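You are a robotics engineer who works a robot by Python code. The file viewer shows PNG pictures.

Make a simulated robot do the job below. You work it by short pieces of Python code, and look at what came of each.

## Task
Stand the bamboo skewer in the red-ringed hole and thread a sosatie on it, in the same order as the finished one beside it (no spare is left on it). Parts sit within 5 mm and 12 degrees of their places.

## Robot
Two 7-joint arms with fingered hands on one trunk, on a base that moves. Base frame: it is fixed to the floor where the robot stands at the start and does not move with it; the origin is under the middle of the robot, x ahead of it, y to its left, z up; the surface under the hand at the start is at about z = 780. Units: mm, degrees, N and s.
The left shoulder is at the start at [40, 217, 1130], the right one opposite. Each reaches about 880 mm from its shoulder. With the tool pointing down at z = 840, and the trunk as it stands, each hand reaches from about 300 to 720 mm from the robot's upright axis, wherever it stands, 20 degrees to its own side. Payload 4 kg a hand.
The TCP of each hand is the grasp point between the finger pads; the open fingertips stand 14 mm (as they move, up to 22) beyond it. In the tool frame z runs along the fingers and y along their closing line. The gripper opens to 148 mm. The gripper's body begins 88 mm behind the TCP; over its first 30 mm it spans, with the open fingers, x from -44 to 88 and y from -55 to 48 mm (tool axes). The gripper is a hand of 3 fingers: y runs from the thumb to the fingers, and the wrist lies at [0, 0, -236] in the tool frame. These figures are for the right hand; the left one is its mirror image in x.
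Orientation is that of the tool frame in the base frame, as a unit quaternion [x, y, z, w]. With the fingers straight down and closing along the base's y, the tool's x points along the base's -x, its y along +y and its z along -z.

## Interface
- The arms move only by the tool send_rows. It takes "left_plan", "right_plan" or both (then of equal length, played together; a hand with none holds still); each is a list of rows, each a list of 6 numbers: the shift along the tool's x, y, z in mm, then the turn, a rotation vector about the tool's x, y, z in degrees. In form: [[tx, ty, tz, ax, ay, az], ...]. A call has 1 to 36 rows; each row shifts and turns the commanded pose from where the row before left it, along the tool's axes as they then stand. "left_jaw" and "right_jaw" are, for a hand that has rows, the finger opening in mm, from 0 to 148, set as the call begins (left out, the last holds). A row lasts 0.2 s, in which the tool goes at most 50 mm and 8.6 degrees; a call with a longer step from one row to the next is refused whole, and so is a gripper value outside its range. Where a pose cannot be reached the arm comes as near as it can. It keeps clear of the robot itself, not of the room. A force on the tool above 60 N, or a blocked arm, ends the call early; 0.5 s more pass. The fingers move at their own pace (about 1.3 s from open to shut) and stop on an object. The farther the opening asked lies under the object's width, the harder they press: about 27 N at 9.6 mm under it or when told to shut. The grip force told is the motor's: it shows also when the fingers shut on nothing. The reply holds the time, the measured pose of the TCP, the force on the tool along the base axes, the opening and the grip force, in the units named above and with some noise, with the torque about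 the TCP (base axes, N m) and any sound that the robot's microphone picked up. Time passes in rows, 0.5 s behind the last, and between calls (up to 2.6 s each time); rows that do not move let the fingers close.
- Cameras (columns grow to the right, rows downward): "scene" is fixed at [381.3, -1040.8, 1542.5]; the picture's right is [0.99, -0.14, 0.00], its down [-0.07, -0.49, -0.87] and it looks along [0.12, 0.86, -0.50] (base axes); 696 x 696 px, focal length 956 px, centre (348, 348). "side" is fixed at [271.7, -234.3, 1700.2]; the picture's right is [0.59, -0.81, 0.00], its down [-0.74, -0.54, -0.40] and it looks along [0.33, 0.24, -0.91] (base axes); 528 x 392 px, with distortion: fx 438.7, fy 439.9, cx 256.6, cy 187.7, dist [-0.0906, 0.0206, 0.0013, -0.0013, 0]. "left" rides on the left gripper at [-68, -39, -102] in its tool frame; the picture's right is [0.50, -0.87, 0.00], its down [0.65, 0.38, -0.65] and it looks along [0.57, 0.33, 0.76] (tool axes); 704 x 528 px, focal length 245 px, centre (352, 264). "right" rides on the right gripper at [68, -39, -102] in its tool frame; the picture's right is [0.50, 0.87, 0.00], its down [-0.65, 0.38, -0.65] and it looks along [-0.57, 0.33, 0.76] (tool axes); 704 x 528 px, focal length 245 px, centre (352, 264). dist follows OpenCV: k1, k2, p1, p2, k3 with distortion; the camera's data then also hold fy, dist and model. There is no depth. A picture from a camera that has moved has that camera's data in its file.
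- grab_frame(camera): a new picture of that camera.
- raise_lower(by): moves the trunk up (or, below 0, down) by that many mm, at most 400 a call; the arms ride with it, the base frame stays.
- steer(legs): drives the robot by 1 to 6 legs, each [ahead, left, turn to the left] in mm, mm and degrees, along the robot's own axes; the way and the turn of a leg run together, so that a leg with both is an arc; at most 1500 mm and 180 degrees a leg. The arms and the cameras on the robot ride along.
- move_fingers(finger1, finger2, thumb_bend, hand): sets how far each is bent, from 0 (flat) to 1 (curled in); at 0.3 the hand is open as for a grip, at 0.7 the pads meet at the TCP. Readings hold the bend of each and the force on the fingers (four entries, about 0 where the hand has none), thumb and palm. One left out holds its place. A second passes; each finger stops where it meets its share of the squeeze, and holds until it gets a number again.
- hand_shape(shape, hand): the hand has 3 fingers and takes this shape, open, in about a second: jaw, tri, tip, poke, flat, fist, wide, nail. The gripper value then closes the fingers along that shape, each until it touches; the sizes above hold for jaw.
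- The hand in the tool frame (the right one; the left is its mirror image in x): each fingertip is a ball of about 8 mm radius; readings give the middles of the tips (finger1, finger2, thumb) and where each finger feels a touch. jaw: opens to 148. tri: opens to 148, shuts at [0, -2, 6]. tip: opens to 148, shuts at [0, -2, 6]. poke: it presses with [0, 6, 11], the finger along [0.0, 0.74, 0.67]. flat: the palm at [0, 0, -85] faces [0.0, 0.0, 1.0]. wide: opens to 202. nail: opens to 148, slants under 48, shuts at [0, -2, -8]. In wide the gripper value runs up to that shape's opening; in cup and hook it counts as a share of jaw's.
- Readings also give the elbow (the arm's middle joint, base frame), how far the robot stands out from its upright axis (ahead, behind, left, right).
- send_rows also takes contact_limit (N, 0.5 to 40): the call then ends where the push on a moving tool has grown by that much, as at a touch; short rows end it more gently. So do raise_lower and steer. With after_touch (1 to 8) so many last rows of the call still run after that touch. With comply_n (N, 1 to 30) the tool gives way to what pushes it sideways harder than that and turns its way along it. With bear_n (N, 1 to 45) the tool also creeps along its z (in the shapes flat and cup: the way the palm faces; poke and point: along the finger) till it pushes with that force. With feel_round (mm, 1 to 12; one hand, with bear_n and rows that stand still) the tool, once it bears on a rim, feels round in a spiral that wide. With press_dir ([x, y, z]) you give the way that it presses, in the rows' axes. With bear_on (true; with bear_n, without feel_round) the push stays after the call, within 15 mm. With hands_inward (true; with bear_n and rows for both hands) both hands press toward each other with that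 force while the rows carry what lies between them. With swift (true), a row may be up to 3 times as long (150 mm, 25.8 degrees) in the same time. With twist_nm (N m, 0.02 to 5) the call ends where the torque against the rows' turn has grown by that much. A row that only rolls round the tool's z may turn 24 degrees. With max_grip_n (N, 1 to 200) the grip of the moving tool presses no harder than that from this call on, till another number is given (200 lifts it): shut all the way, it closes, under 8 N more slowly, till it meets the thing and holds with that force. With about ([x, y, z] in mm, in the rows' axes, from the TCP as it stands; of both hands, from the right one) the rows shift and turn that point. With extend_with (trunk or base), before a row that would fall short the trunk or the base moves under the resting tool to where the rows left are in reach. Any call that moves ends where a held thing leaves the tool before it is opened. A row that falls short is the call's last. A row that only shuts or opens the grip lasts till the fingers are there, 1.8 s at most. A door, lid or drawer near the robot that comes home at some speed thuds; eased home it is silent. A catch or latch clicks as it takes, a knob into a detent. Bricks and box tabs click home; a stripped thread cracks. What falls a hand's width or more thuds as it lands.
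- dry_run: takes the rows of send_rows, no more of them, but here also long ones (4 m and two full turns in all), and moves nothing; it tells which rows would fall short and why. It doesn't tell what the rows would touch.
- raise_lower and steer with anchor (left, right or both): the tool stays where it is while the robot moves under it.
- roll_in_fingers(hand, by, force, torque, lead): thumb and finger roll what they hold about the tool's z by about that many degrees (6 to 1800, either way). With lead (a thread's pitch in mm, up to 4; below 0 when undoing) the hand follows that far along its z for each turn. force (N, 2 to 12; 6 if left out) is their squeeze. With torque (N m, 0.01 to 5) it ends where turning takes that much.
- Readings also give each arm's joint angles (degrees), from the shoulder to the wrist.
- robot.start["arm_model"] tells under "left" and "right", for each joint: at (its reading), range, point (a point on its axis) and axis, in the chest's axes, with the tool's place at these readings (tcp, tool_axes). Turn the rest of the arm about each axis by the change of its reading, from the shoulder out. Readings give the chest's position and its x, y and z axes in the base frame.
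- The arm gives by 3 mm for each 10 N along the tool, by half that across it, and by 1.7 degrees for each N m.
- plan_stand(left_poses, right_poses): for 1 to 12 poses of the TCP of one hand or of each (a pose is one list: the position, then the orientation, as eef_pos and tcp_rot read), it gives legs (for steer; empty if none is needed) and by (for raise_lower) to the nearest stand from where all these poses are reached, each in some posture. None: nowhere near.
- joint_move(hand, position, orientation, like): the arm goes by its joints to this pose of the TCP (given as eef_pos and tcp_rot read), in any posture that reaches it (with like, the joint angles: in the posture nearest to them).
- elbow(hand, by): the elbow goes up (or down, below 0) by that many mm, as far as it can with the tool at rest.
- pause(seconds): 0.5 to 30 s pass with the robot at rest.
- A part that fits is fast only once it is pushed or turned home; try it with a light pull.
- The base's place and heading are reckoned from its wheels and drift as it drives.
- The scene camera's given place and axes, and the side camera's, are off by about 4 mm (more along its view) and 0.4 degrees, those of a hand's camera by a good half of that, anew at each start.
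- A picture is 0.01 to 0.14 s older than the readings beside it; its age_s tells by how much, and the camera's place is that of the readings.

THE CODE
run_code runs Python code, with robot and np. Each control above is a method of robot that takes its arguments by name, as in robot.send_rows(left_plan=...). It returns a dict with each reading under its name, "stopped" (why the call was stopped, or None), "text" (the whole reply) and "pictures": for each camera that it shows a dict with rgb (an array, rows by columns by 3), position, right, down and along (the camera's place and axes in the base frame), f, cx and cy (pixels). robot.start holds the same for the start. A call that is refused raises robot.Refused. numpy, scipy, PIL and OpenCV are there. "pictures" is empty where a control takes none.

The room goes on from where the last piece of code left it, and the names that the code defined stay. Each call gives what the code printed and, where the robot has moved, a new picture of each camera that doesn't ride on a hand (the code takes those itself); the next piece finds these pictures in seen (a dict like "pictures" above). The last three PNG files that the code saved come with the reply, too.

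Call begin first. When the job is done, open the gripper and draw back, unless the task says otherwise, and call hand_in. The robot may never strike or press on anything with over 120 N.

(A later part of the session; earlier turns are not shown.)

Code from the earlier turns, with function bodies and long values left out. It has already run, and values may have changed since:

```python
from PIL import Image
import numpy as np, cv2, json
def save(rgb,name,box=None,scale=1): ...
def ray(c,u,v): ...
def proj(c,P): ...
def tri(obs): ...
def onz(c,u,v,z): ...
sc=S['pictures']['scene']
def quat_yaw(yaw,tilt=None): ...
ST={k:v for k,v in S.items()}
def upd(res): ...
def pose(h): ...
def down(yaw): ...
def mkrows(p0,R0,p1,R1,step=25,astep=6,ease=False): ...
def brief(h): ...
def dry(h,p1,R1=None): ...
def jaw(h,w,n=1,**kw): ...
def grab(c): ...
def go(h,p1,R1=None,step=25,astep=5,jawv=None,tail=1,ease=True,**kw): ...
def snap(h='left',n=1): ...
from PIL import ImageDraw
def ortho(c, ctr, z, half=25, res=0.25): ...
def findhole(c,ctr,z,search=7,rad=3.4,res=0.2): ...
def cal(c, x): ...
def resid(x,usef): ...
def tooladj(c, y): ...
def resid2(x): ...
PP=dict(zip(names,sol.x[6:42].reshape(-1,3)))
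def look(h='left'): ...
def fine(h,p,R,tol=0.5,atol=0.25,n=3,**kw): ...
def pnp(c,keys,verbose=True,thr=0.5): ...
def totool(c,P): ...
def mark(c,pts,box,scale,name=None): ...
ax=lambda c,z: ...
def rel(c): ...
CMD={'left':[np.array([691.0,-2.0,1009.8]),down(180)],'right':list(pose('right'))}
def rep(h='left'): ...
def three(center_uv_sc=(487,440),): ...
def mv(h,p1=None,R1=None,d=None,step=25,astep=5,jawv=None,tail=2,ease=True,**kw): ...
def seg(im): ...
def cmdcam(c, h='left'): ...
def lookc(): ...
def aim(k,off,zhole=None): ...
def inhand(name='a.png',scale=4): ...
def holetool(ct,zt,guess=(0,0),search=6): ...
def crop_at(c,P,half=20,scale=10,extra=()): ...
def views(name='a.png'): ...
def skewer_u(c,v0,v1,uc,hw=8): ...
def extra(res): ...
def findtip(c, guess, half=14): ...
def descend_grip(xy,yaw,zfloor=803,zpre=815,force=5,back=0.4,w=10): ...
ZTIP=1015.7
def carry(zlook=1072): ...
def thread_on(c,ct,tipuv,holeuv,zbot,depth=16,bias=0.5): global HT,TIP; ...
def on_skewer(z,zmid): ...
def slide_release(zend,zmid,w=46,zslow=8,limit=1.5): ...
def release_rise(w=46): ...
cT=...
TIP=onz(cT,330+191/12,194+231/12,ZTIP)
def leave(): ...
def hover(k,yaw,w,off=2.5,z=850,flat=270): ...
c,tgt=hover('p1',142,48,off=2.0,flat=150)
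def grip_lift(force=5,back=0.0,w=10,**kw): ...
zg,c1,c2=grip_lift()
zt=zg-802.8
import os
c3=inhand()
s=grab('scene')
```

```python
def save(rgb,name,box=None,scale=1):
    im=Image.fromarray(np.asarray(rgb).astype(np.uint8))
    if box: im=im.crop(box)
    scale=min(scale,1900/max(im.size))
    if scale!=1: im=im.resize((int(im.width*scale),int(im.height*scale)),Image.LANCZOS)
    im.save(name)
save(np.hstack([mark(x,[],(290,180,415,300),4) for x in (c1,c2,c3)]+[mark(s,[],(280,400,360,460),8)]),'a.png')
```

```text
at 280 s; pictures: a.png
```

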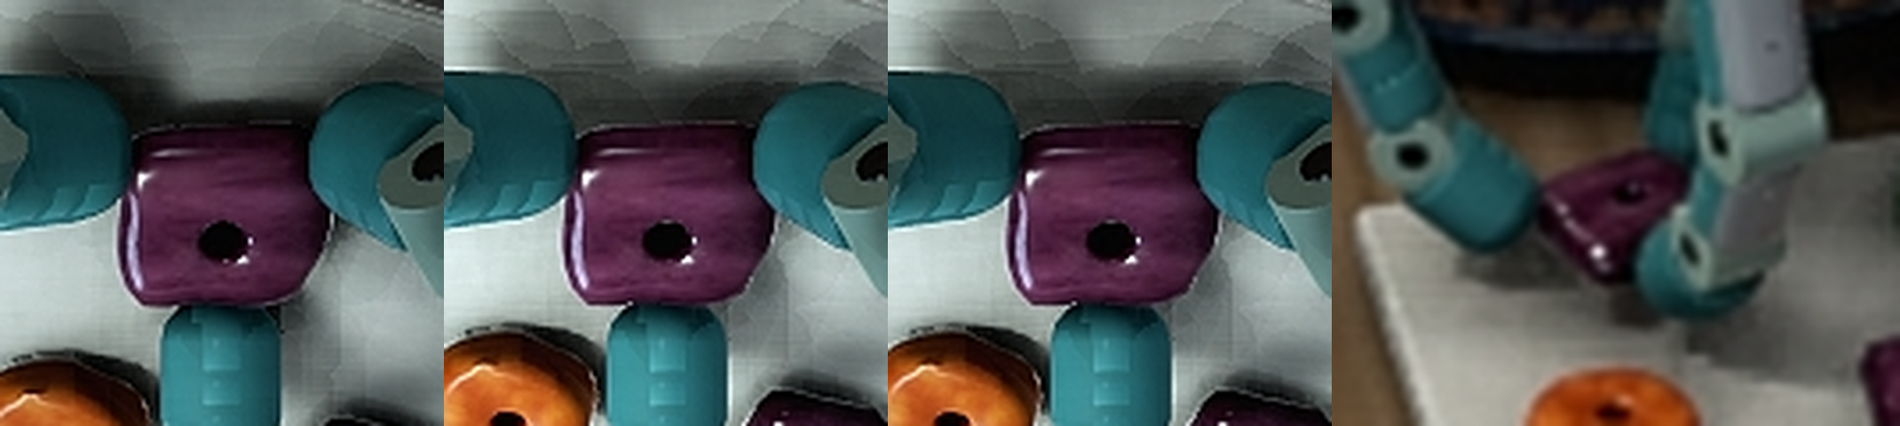

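```python
mv('left',d=[0,0,55],step=10)
c,ct,H,b1,b2=carry()
```

```text
!! off by [3.18 2.94 0.4 ]
t 290.9 cmd [ 697.02  -78.94 1072.  ] meas-cmd [3.18 2.94 0.4 ] [-0.23  0.    0.11] F [0.31, 0.16, -0.01] w 30.9 ff [5.2, 3.0, 0.1, 0.0, 5.0, 0.0] elb [539.2, 150.4, 1239.9]
box tip (np.int64(331), np.int64(181), np.int64(371), np.int64(221)) box hole (np.int64(333), np.int64(228), np.int64(373), np.int64(268)) H [2.3 0.5 4.7]
at 291 s; pictures: scene, side, a.png
```

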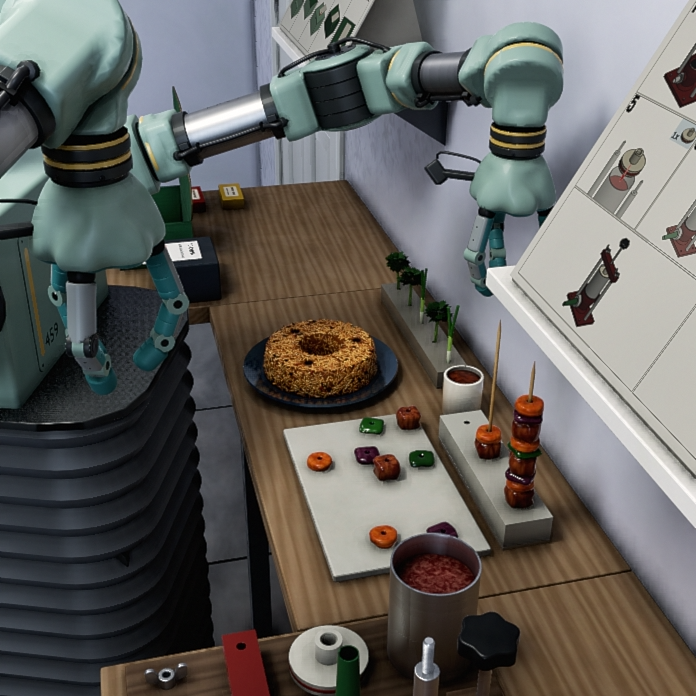

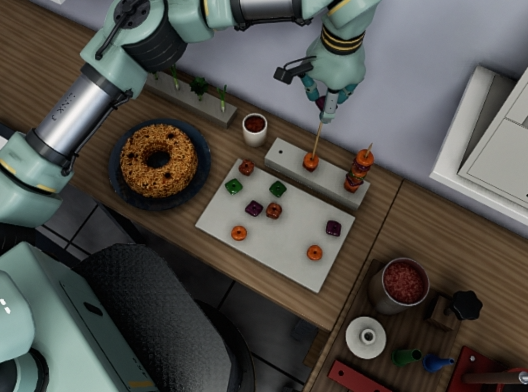

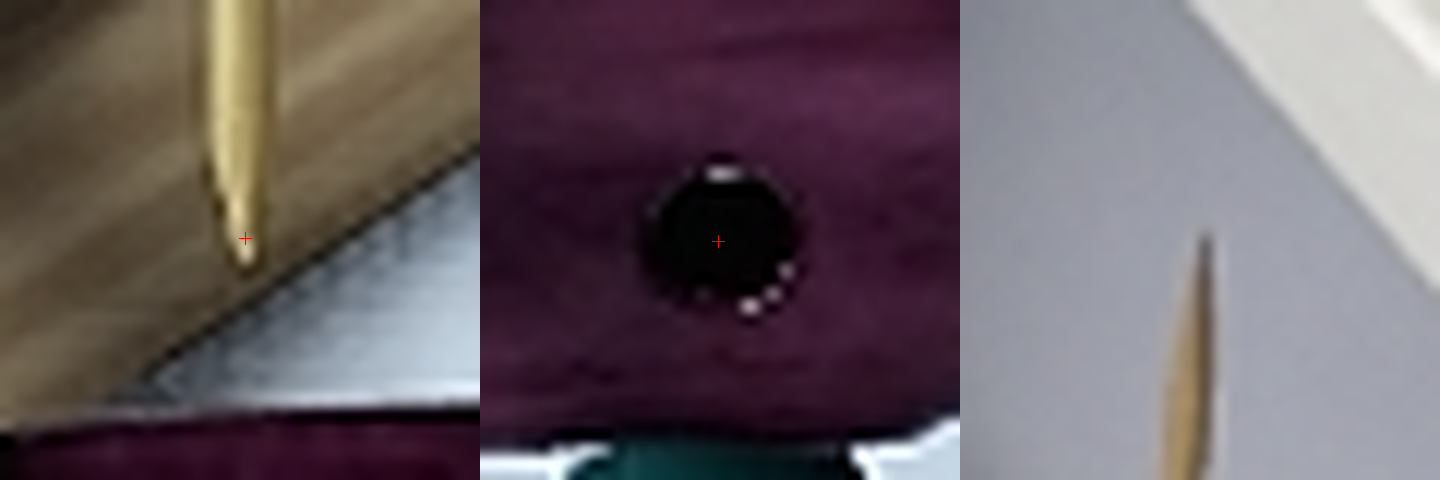

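```python
res=thread_on(c,ct,(331+246/12,181+266/12),(333+240/12,228+241/12),zbot=15.5,depth=18)
```

```text
tip [ 698.56  -79.79 1015.7 ] hole [2.74 0.65 4.7 ] tg [695.82 -79.14]
t 293.8 cmd [ 695.82  -79.14 1036.2 ] meas-cmd [ 0.38  1.94 -0.9 ] [-0.23  0.    0.11] F [-0.17, 0.22, -0.25] w 31.4 ff [5.0, 3.9, 0.1, 0.1, 5.2, 0.0] elb [543.5, 153.6, 1212.6]
t 298.9 cmd [ 695.82  -79.14 1013.2 ] meas-cmd [1.78 1.34 0.7 ] [-0.23  0.    0.11] F [-0.06, -0.35, -0.52] w 31.6 ff [5.0, 3.2, 0.0, 0.0, 5.2, 0.0] elb [551.3, 161.9, 1200.9]
at 299 s; pictures: scene, side, a.png
```

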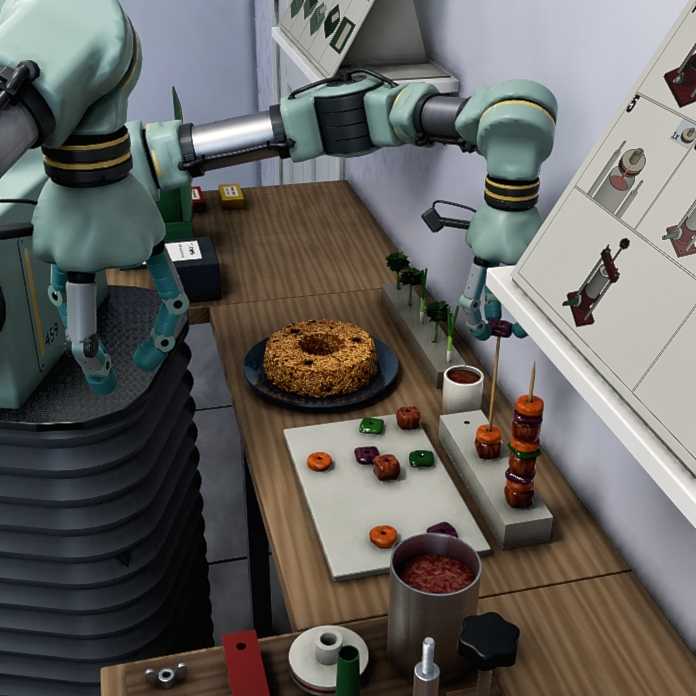

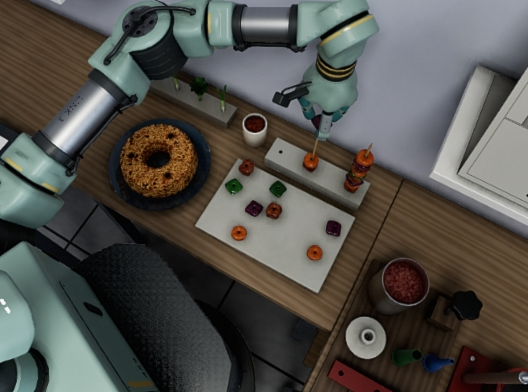

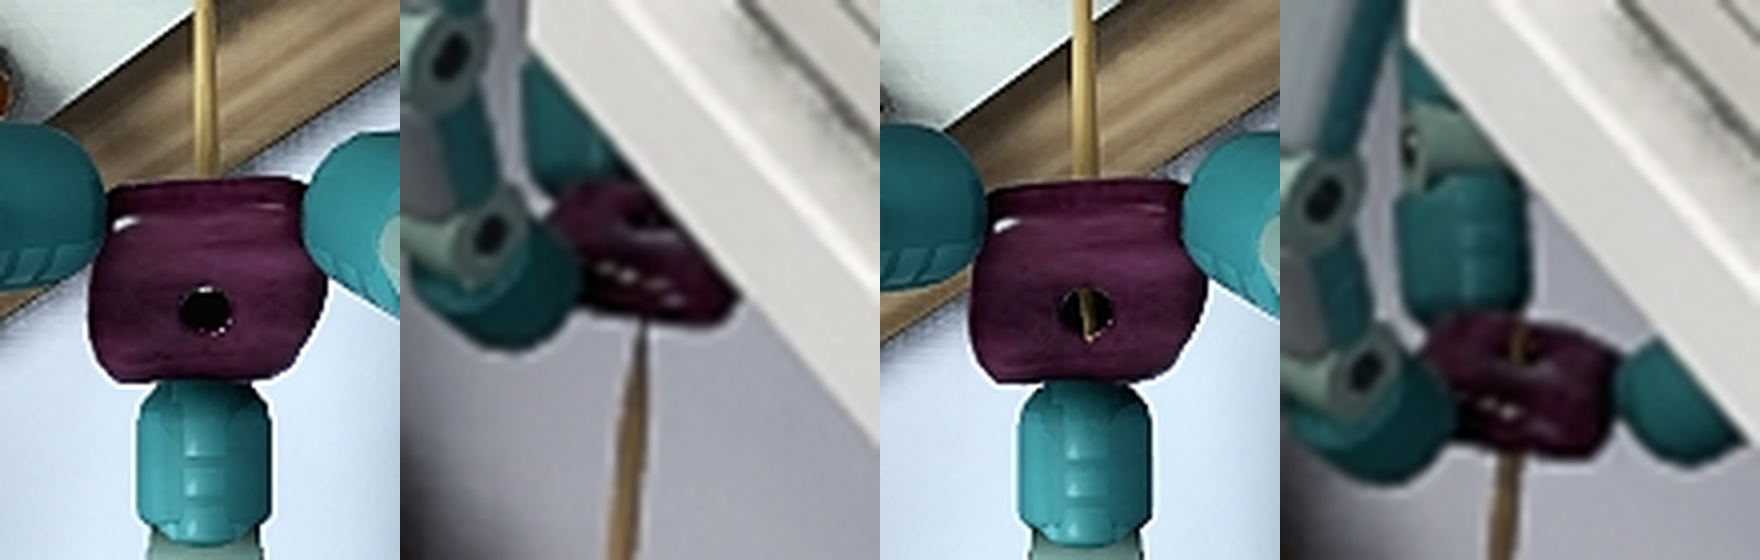

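```python
res=slide_release(933.5,10)
assert not res['stopped'] or CMD['left'][0][2]<938
cT,bT=release_rise(48)
os.replace('a.png','b.png')
leave(); mv('left',[570,-70,960],down(161),tail=0)
c,tgt=hover('m2',161,46,off=1.5,flat=30,z=858)
```

```text
t 305.2 cmd [695.4  -78.28 941.5 ] meas-cmd [ 1.8  -0.02  0.4 ] [-0.23  0.    0.11] F [0.11, -0.38, -0.26] w 31.6 ff [5.0, 3.2, 0.0, 0.1, 5.2, 0.0] elb [556.8, 170.2, 1149.3]
t 307.6 cmd [695.36 -78.19 933.5 ] meas-cmd [ 1.44  0.79 -0.2 ] [-0.23  0.    0.11] F [-0.05, 0.21, -0.59] w 31.6 ff [4.9, 3.2, 0.0, 0.1, 5.2, 0.1] elb [558.6, 169.7, 1143.2]
[]
t 310.4 cmd [695.36 -78.19 933.5 ] meas-cmd [ 1.44  0.89 -0.2 ] [-0.23  0.    0.11] F [0.13, 0.02, 0.06] w 47.2 ff [0.1, 0.1, 0.0, 0.1, 0.0, 0.0] elb [558.6, 169.7, 1143.2]
t 316.6 cmd [ 695.36  -78.19 1050.  ] meas-cmd [ 2.14  0.79 -0.2 ] [-0.23  0.    0.11] F [0.31, -0.28, 0.01] w 47.2 ff [0.1, 0.1, 0.0, 0.1, 0.0, 0.0] elb [544.5, 154.3, 1226.9]
box (np.int64(327), np.int64(197), np.int64(377), np.int64(247))
m2 hole [568.69 -69.75 819.09] vs map [-1.17 -0.1   0.  ] score 1.09 tgt [570.16 -69.47]
t 324.1 cmd [571.34 -69.36 858.  ] meas-cmd [ 0.76  0.66 -0.9 ] [-0.02 -0.11  0.47] F [-0.37, -0.16, -0.41] w 45.9 ff [0.0, 0.0, 0.0, 0.1, 0.0, 0.0] elb [553.4, 211.3, 1080.1]
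at 324 s; pictures: scene, side, b.png, a.png
```

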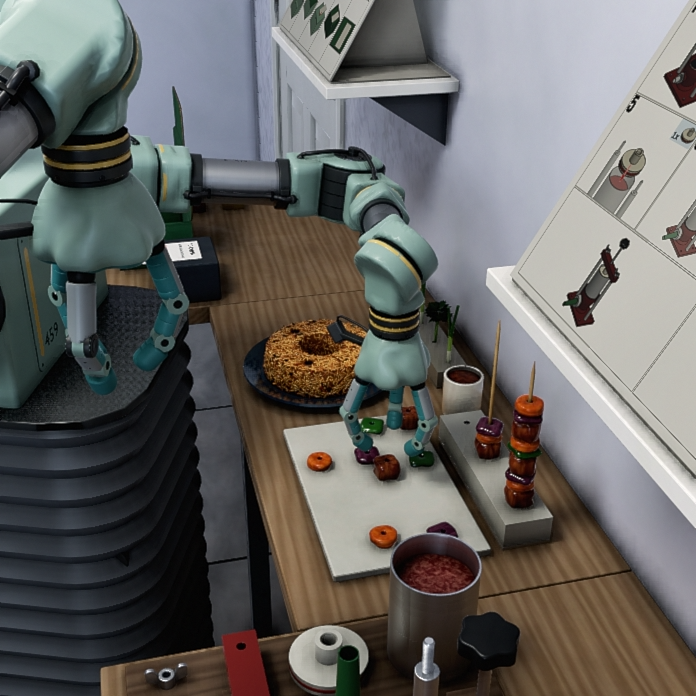

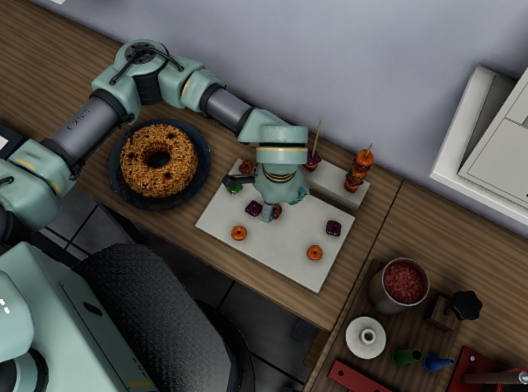

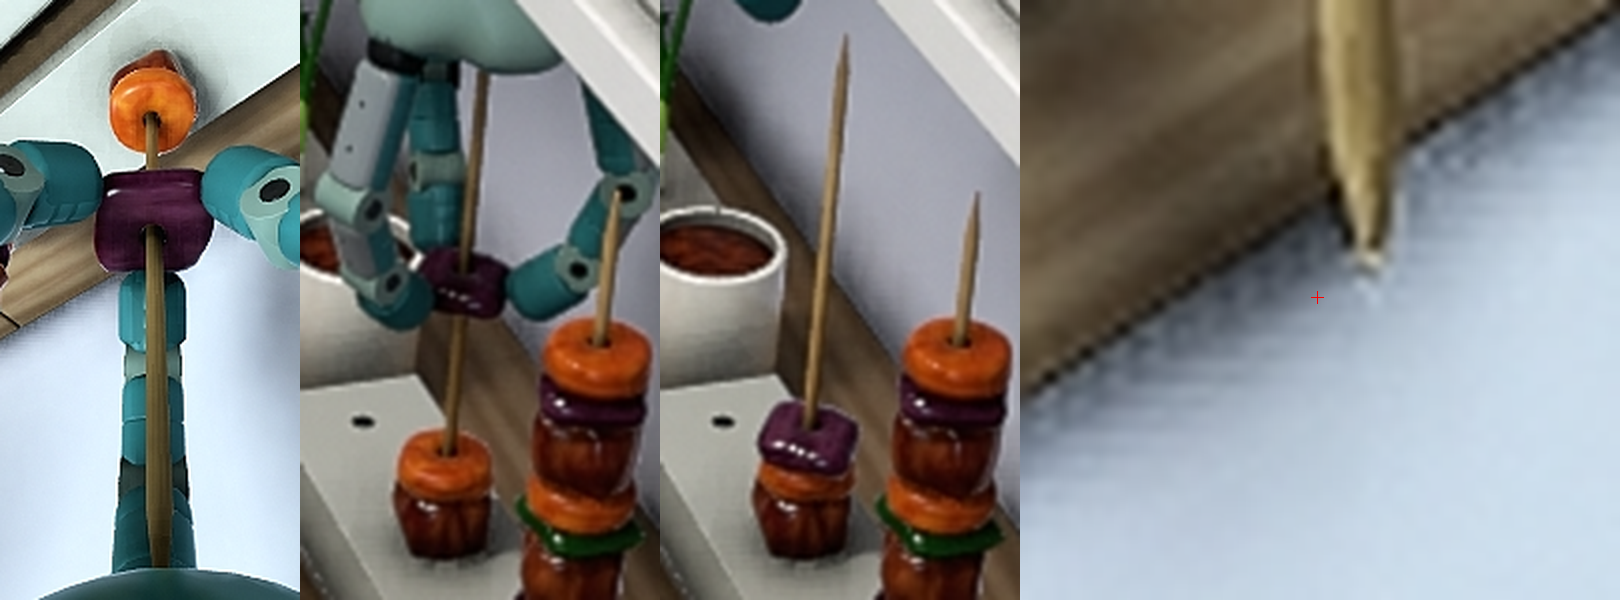

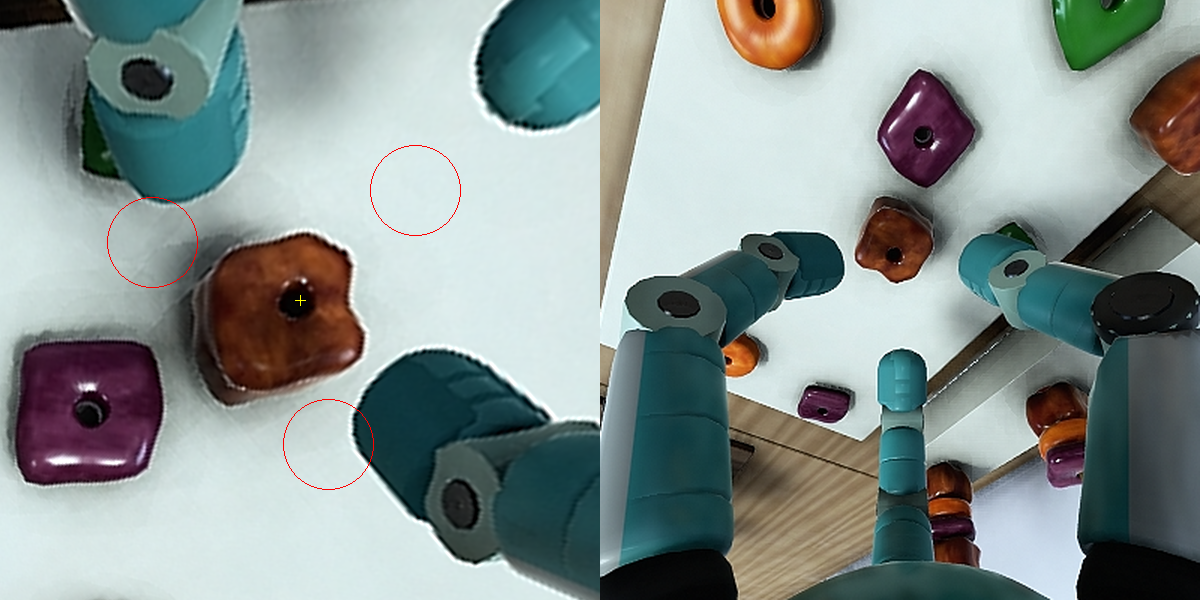

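```python
TIP=onz(cT,327+349/12,197+272/12,ZTIP); print('tip',TIP)
mv('left',[tgt[0]-0.4,tgt[1]+0.4,840],step=10)
res=mv('left',d=[0,0,-25],step=4,contact_limit=2); rep()
assert not res['stopped']
zg,c1,c2=grip_lift()
zt=zg-819.0; print(zt,holetool(c1,zt),holetool(c2,zt))
os.replace('a.png','b.png')
assert min(np.array(ST['left_finger forces'])[[0,1,4]])>1
mv('left',d=[0,0,55],step=10)
c,ct,H,b1,b2=carry(1085)
```

```text
tip [ 698.56  -76.66 1015.7 ]
t 328.0 cmd [569.76 -69.07 815.  ] meas-cmd [ 2.44  1.17 -1.7 ] [-0.02 -0.11  0.47] F [-0.15, 0.45, 0.1] w 45.9 ff [0.0, 0.0, 0.0, 0.0, 0.0, 0.0] elb [548.5, 210.4, 1057.0]
t 330.7 cmd [569.76 -69.07 815.  ] meas-cmd [ 2.44  1.17 -1.6 ] [-0.02 -0.11  0.47] F [0.08, 0.08, 0.27] w 28.1 ff [2.3, 3.2, 0.0, 0.0, 3.0, 0.0] elb [548.5, 210.4, 1057.0]
[[-16.1, 9.0, 4.5], [17.6, 9.2, 5.1], [0.1, -21.3, 4.7]] [[-11.8, 7.3, 5.3], [14.7, 6.4, 4.6], [0.9, -17.4, 4.8]]
t 332.9 cmd [569.76 -69.07 823.  ] meas-cmd [ 2.64  0.57 -1.7 ] [-0.02 -0.11  0.47] F [-0.1, 0.1, -0.33] w 28.7 ff [2.0, 3.0, 0.0, 0.0, 3.1, 0.0] elb [550.2, 211.6, 1060.0]
-4.0 (array([ 2.9, -1.7, -4. ]), np.float64(1.0399676233631303)) (array([ 2.5, -1.7, -4. ]), np.float64(1.0590970633328949))
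t 343.0 cmd [ 698.56  -76.66 1085.  ] meas-cmd [ 2.64  0.16 -0.1 ] [0.   0.11 0.  ] F [0.49, 0.23, -0.59] w 27.0 ff [0.8, 2.6, 0.0, 0.1, 3.0, 0.1] elb [534.3, 144.9, 1248.4]
box tip (np.int64(331), np.int64(173), np.int64(371), np.int64(213)) box hole (np.int64(336), np.int64(237), np.int64(376), np.int64(277)) H [ 2.1 -1.5 -4. ]
at 344 s; pictures: scene, side, b.png, a.png
```

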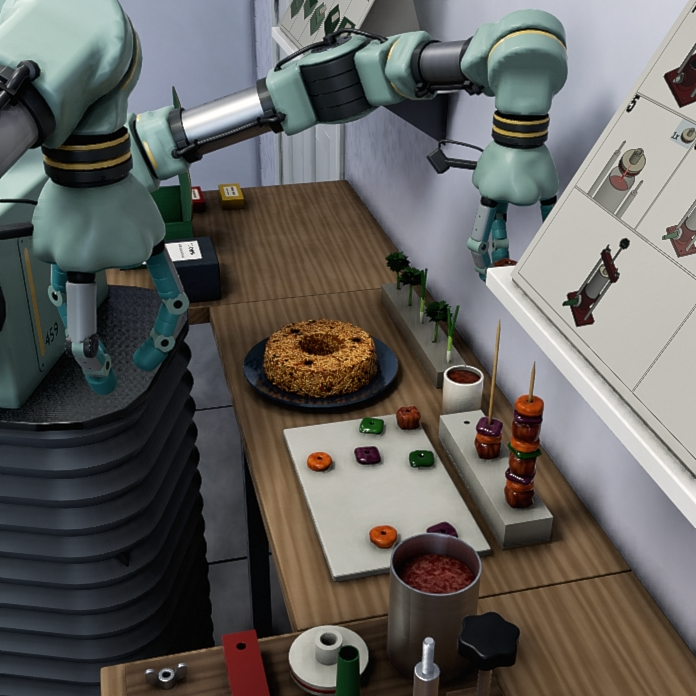

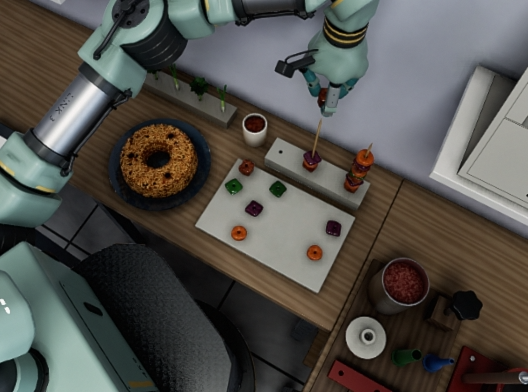

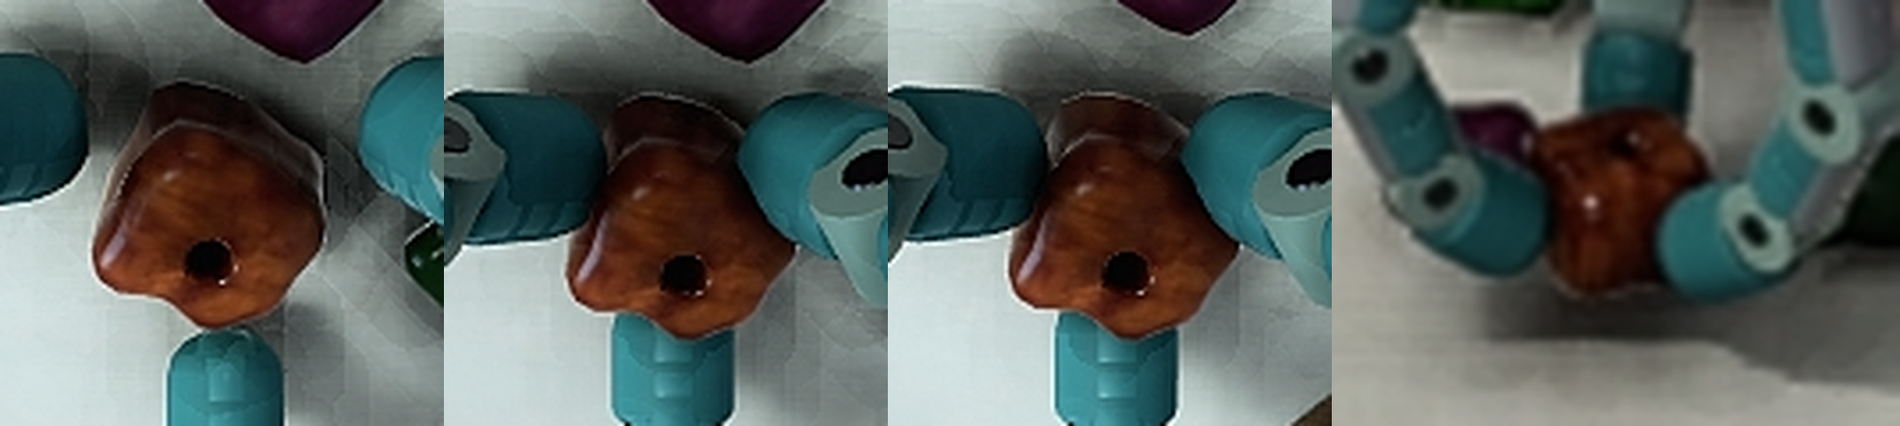

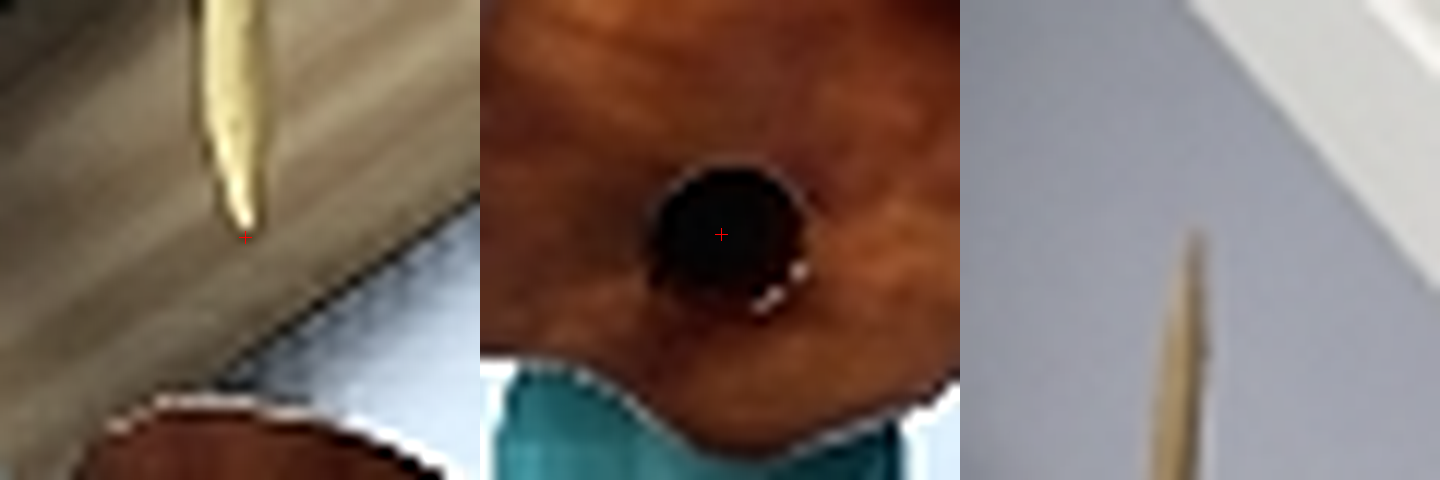

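```python
res=thread_on(c,ct,(331+246/12,173+231/12),(336+247/12,237+240/12),zbot=23,depth=30,bias=0.8)
```

```text
tip [ 698.24  -76.42 1015.7 ] hole [ 3.19 -1.17 -4.  ] tg [695.05 -77.59]
t 346.2 cmd [ 695.05  -77.59 1043.7 ] meas-cmd [ 2.25  1.29 -0.6 ] [-0.11 -0.11  0.  ] F [0.24, -0.03, 0.14] w 27.0 ff [0.9, 2.8, 0.0, 0.0, 3.0, 0.0] elb [546.2, 156.1, 1219.9]
t 353.3 cmd [ 695.05  -77.59 1008.7 ] meas-cmd [ 2.45  1.79 -1.4 ] [-0.11 -0.11  0.  ] F [-0.28, 0.24, 0.2] w 26.4 ff [1.1, 2.9, 0.0, 0.1, 2.7, 0.0] elb [551.0, 162.2, 1196.6]
at 354 s; pictures: scene, side, a.png
```

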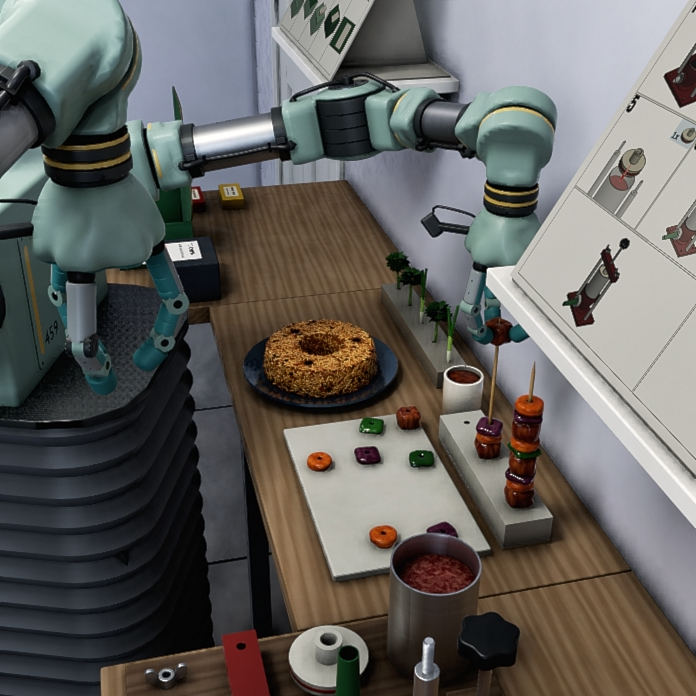

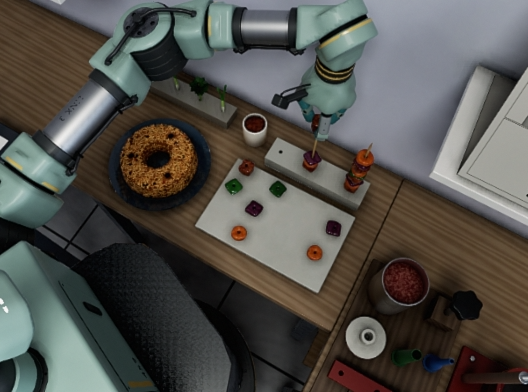

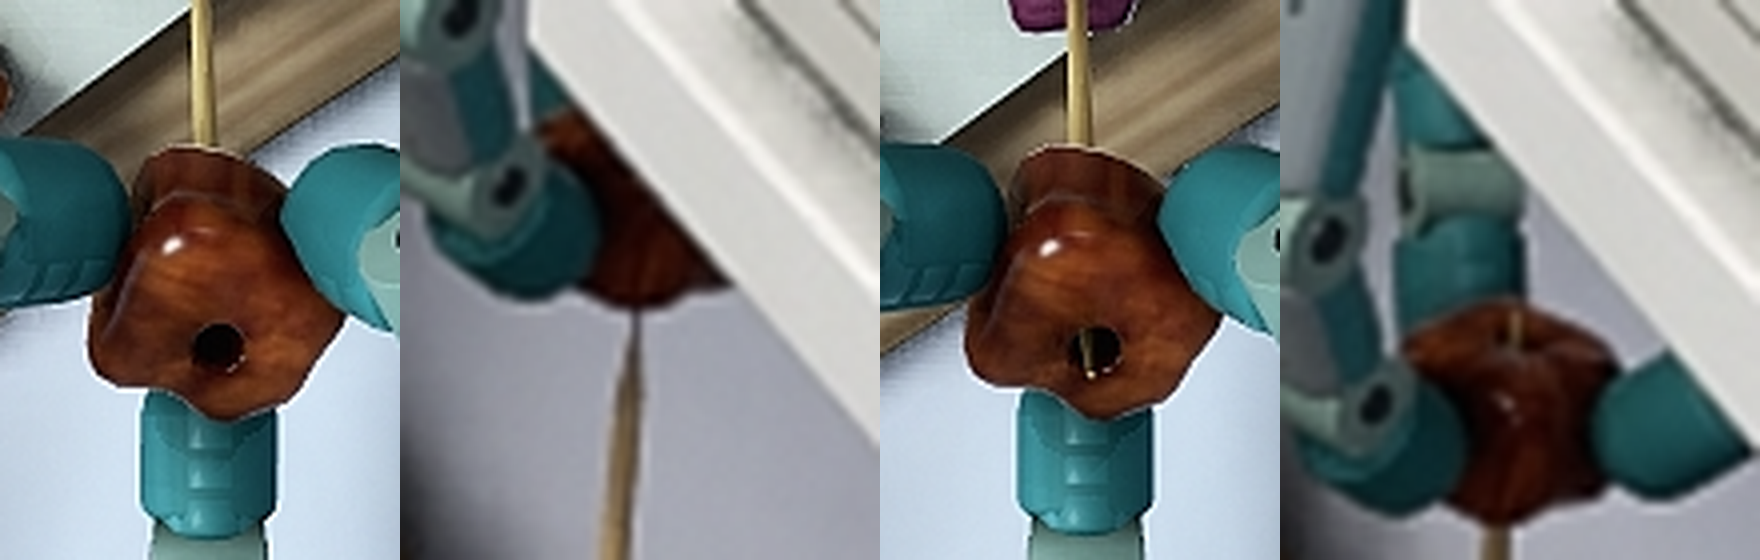

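```python
HT=HT+np.array([0.3,-0.5,0])
res=slide_release(933.5,10)
assert not res['stopped'] or CMD['left'][0][2]<938
cT,bT=release_rise(48)
os.replace('a.png','b.png')
leave(); mv('left',[570,-50,940],down(162),tail=0); mv('left',[568,-30,860],jawv=50,tail=0)
def hover(k,yaw,w,off=2.5,z=850,flat=270):
    R=down(yaw); a=np.radians(flat+yaw); o=-off*np.array([np.cos(a),np.sin(a)]); tgt=PP[k][:2]+o+[-1,-0.5]
    mv('left',[tgt[0],tgt[1],z],R,jawv=w,step=15)
    c=lookc(); P,s,uv=findhole(c,PP[k],PP[k][2],search=6)
    P[:2]+=0.5*R.apply([0.87,0.5,0])[:2]
    print(k,'hole',P,'vs map',P-PP[k],'score',round(s,2),'tgt',P[:2]+o); rep()
    im=Image.fromarray(ortho(c,P,P[2],60,0.2)[0]); d=ImageDraw.Draw(im)
    for az in (30,150,270):
        q=o+(w/2+8)*np.array([np.cos(np.radians(az+yaw)),np.sin(np.radians(az+yaw))]); u,v=300-q[1]/0.2,300-q[0]/0.2
        d.ellipse([u-45,v-45,u+45,v+45],outline='red')
    d.line([295,300,305,300],fill='yellow'); d.line([300,295,300,305],fill='yellow')
    save(np.hstack([np.array(im),mark(c,[],(152,40,552,440),1.5)]),'a.png')
    return c,P[:2]+o
c,tgt=hover('g1',162,50,off=2.5,flat=270,z=850)
```

```text
t 359.5 cmd [694.48 -78.69 941.5 ] meas-cmd [ 2.72  1.29 -1.3 ] [-0.11 -0.11  0.  ] F [-0.02, 0.31, -0.07] w 27.4 ff [0.8, 2.5, 0.0, 0.0, 2.4, 0.0] elb [557.3, 168.5, 1146.0]
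!! off by [ 2.35 -0.06 -3.2 ]
t 361.8 cmd [694.45 -78.74 933.5 ] meas-cmd [ 2.35 -0.06 -3.2 ] [-0.11 -0.11  0.  ] F [0.05, -0.11, -0.36] w 27.4 ff [0.8, 2.5, 0.0, 0.1, 2.4, 0.0] elb [557.9, 165.6, 1143.2]
[]
t 364.5 cmd [694.45 -78.74 933.5 ] meas-cmd [ 2.35 -0.06 -3.2 ] [-0.11 -0.11  0.  ] F [0.1, 0.09, 0.12] w 48.4 ff [0.1, 0.0, 0.0, 0.0, 0.0, 0.0] elb [557.9, 165.6, 1143.2]
!! off by [ 4.05  1.34 -0.9 ]
t 370.8 cmd [ 694.45  -78.74 1050.  ] meas-cmd [ 4.05  1.34 -0.9 ] [-0. -0.  0.] F [-0.24, 0.23, -0.17] w 48.4 ff [0.0, 0.1, 0.0, 0.1, 0.0, 0.0] elb [544.2, 152.3, 1222.5]
box (np.int64(333), np.int64(195), np.int64(383), np.int64(245))
g1 hole [566.48  36.15 802.4 ] vs map [-1.16 -1.67  0.  ] score 0.97 tgt [565.71  33.78]
t 379.7 cmd [565.87  34.95 850.  ] meas-cmd [ 2.33  1.95 -0.7 ] [0.13 0.1  0.05] F [0.15, 0.43, 0.18] w 51.6 ff [0.0, 0.1, 0.1, 0.0, 0.0, 0.0] elb [526.5, 314.1, 1078.8]
at 380 s; pictures: scene, side, b.png, a.png
```

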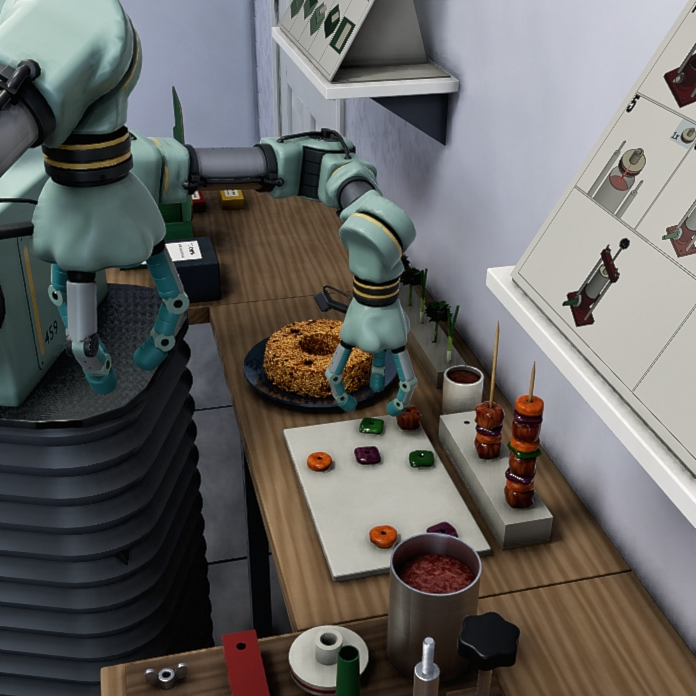

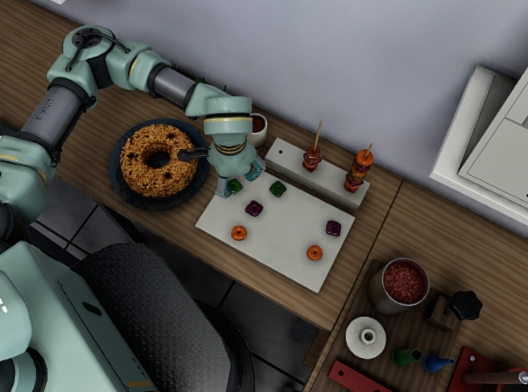

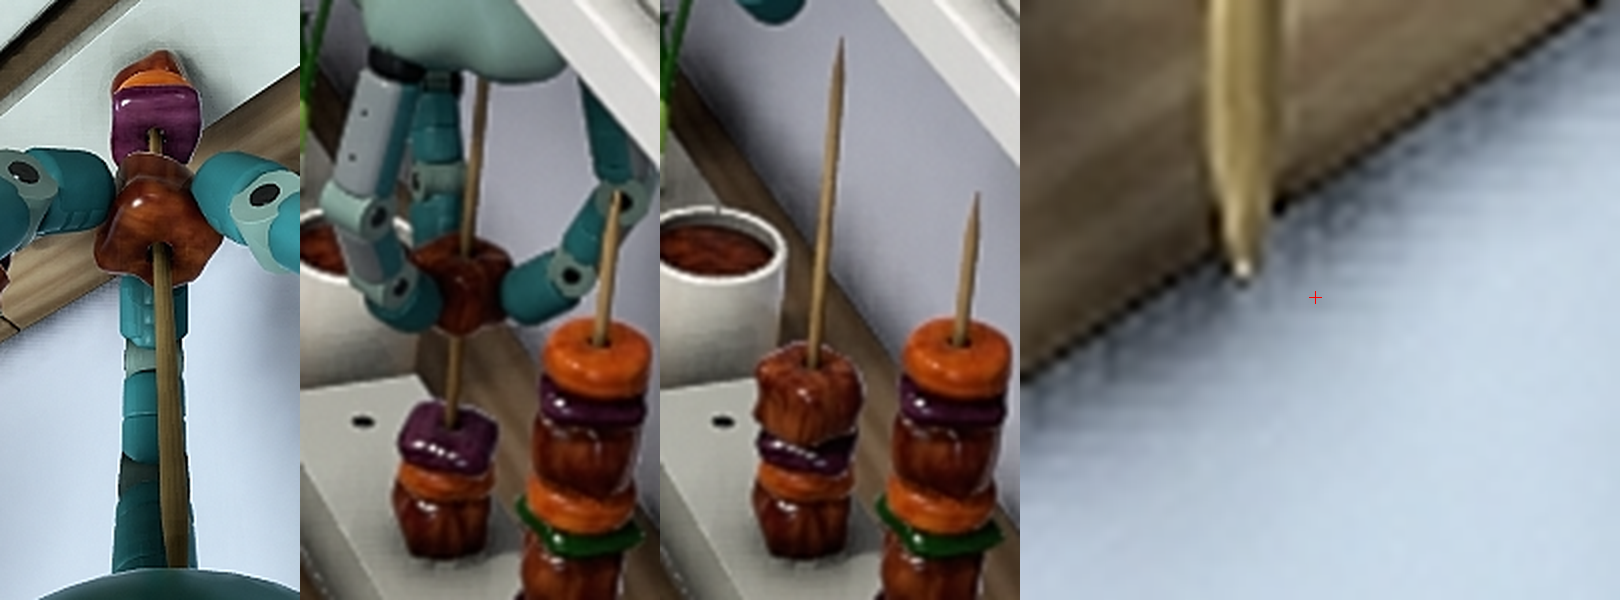

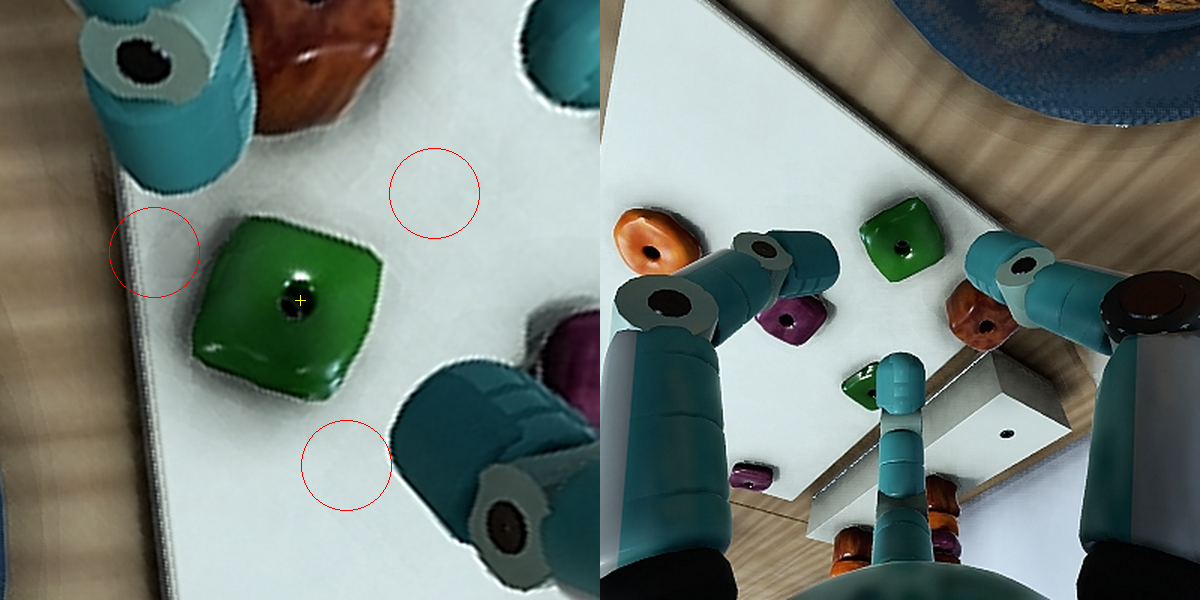

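```python
TIP=onz(cT,333+223/12,195+277/12,ZTIP); print('tip',TIP)
res=descend_grip(tgt+[-0.2,0.5],162,zfloor=802)
zg,c1,c2=grip_lift(back=-0.3)
zt=zg-802.3; print(zt,holetool(c1,zt),holetool(c2,zt))
```

```text
tip [ 695.22  -79.11 1015.7 ]
STOPPED: stopped in row 10 (left hand): the force on the tool changed by as much as was asked; the commanded pose now lies on the row's line, as far along as the tool got
t 385.6 cmd [565.51  34.28 806.2 ] meas-cmd [ 2.09 -0.28  0.  ] [-0.   -0.    0.05] F [0.25, -0.03, -0.67] w 51.7 ff [0.0, 2.1, 0.0, 0.0, 0.0, 0.1] elb [521.1, 311.4, 1054.5]
[None, [27.9, 15.8, 15.5], None]
t 389.0 cmd [565.51  34.28 805.9 ] meas-cmd [ 1.99 -0.18  0.1 ] [0.13 0.1  0.05] F [0.36, -0.11, 1.4] w 32.9 ff [4.2, 3.9, 0.1, 0.0, 3.9, 0.1] elb [522.5, 312.0, 1055.1]
[[-21.7, 11.7, 4.5], [20.8, 11.3, 5.4], [0.7, -23.0, 5.3]] [[-14.9, 10.8, 7.4], [14.8, 10.4, 7.0], [-0.8, -17.2, 7.5]]
t 391.2 cmd [565.51  34.28 813.9 ] meas-cmd [ 2.89 -0.18  0.9 ] [0.13 0.1  0.05] F [-0.04, -0.36, -0.06] w 32.4 ff [3.6, 4.2, 0.1, 0.0, 2.9, 0.0] elb [524.4, 311.1, 1061.2]
3.6000000000001364 (array([-0.9, -1.9,  3.6]), np.float64(1.0808212635541956)) (array([-0.7, -1.5,  3.6]), np.float64(1.032239280592265))
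at 392 s; pictures: scene, side, a.png
```

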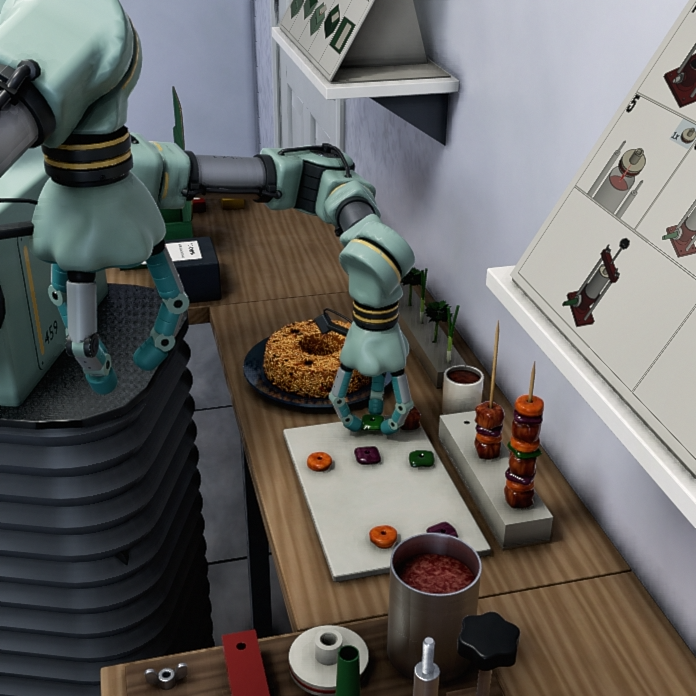

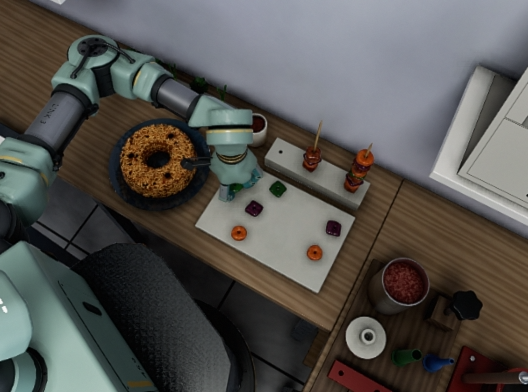

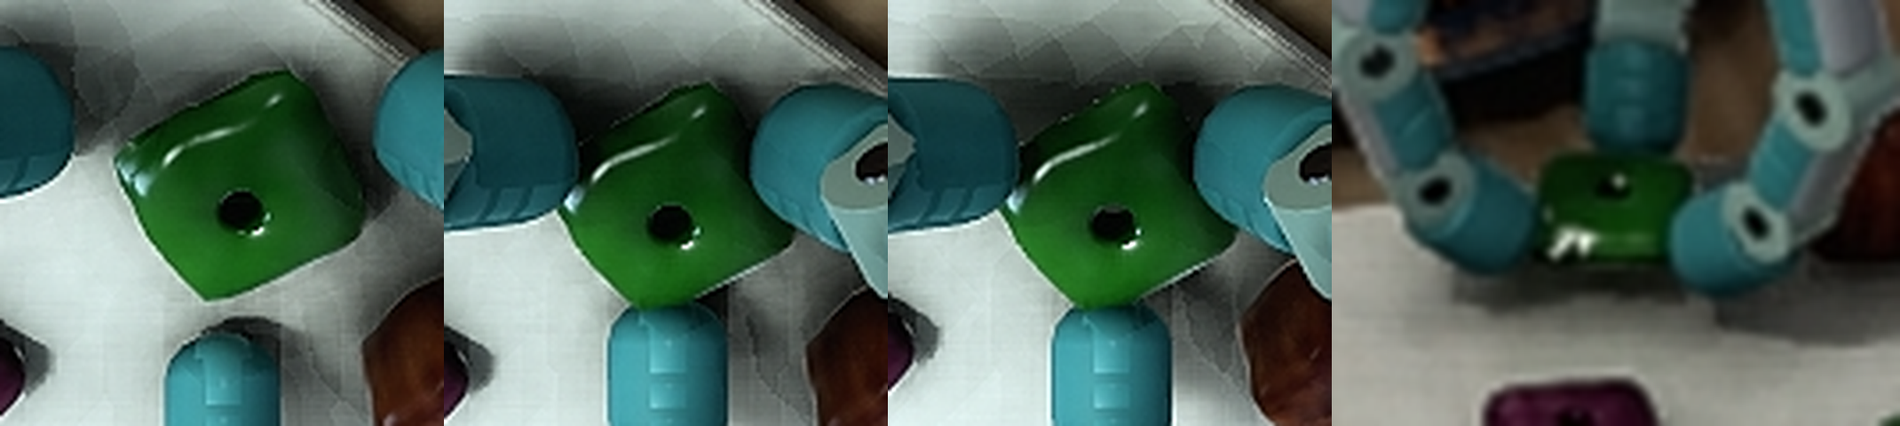

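```python
tl=[]
for i in range(3):
    res=upd(robot.pause(seconds=4)); c3=inhand(); print(ST['left_gripper_width'],ST['left_finger forces'],ST['left_fingertips'],res.get('left_touch'),holetool(c3,zt)[0]); tl.append(mark(c3,[],(305,190,400,280),6))
save(np.hstack(tl),'a.png')
```

```text
32.7 [4.0, 4.0, 0.1, 0.0, 2.7, 0.0] [[-21.0, 13.0, 4.4], [20.8, 11.3, 5.4], [0.4, -22.1, 4.9]] [[-14.7, 12.1, 7.3], [14.7, 12.4, 6.1], [-1.8, -16.3, 6.9]] [-0.7 -1.3  3.6]
31.8 [3.8, 3.9, 0.1, 0.0, 2.6, 0.0] [[-19.7, 13.5, 5.9], [20.8, 11.3, 5.4], [0.4, -21.9, 5.1]] [[-14.8, 11.1, 6.9], [14.8, 12.3, 7.0], [-1.1, -16.7, 7.0]] [-0.9 -1.3  3.6]
31.9 [3.9, 3.9, 0.1, 0.0, 2.9, 0.1] [[-20.8, 11.5, 6.3], [20.8, 11.3, 5.4], [0.4, -21.9, 5.1]] [[-15.1, 11.2, 7.7], [14.7, 12.2, 6.8], [-0.7, -16.7, 7.0]] [-0.7 -1.3  3.6]
at 405 s; pictures: scene, side, a.png
```

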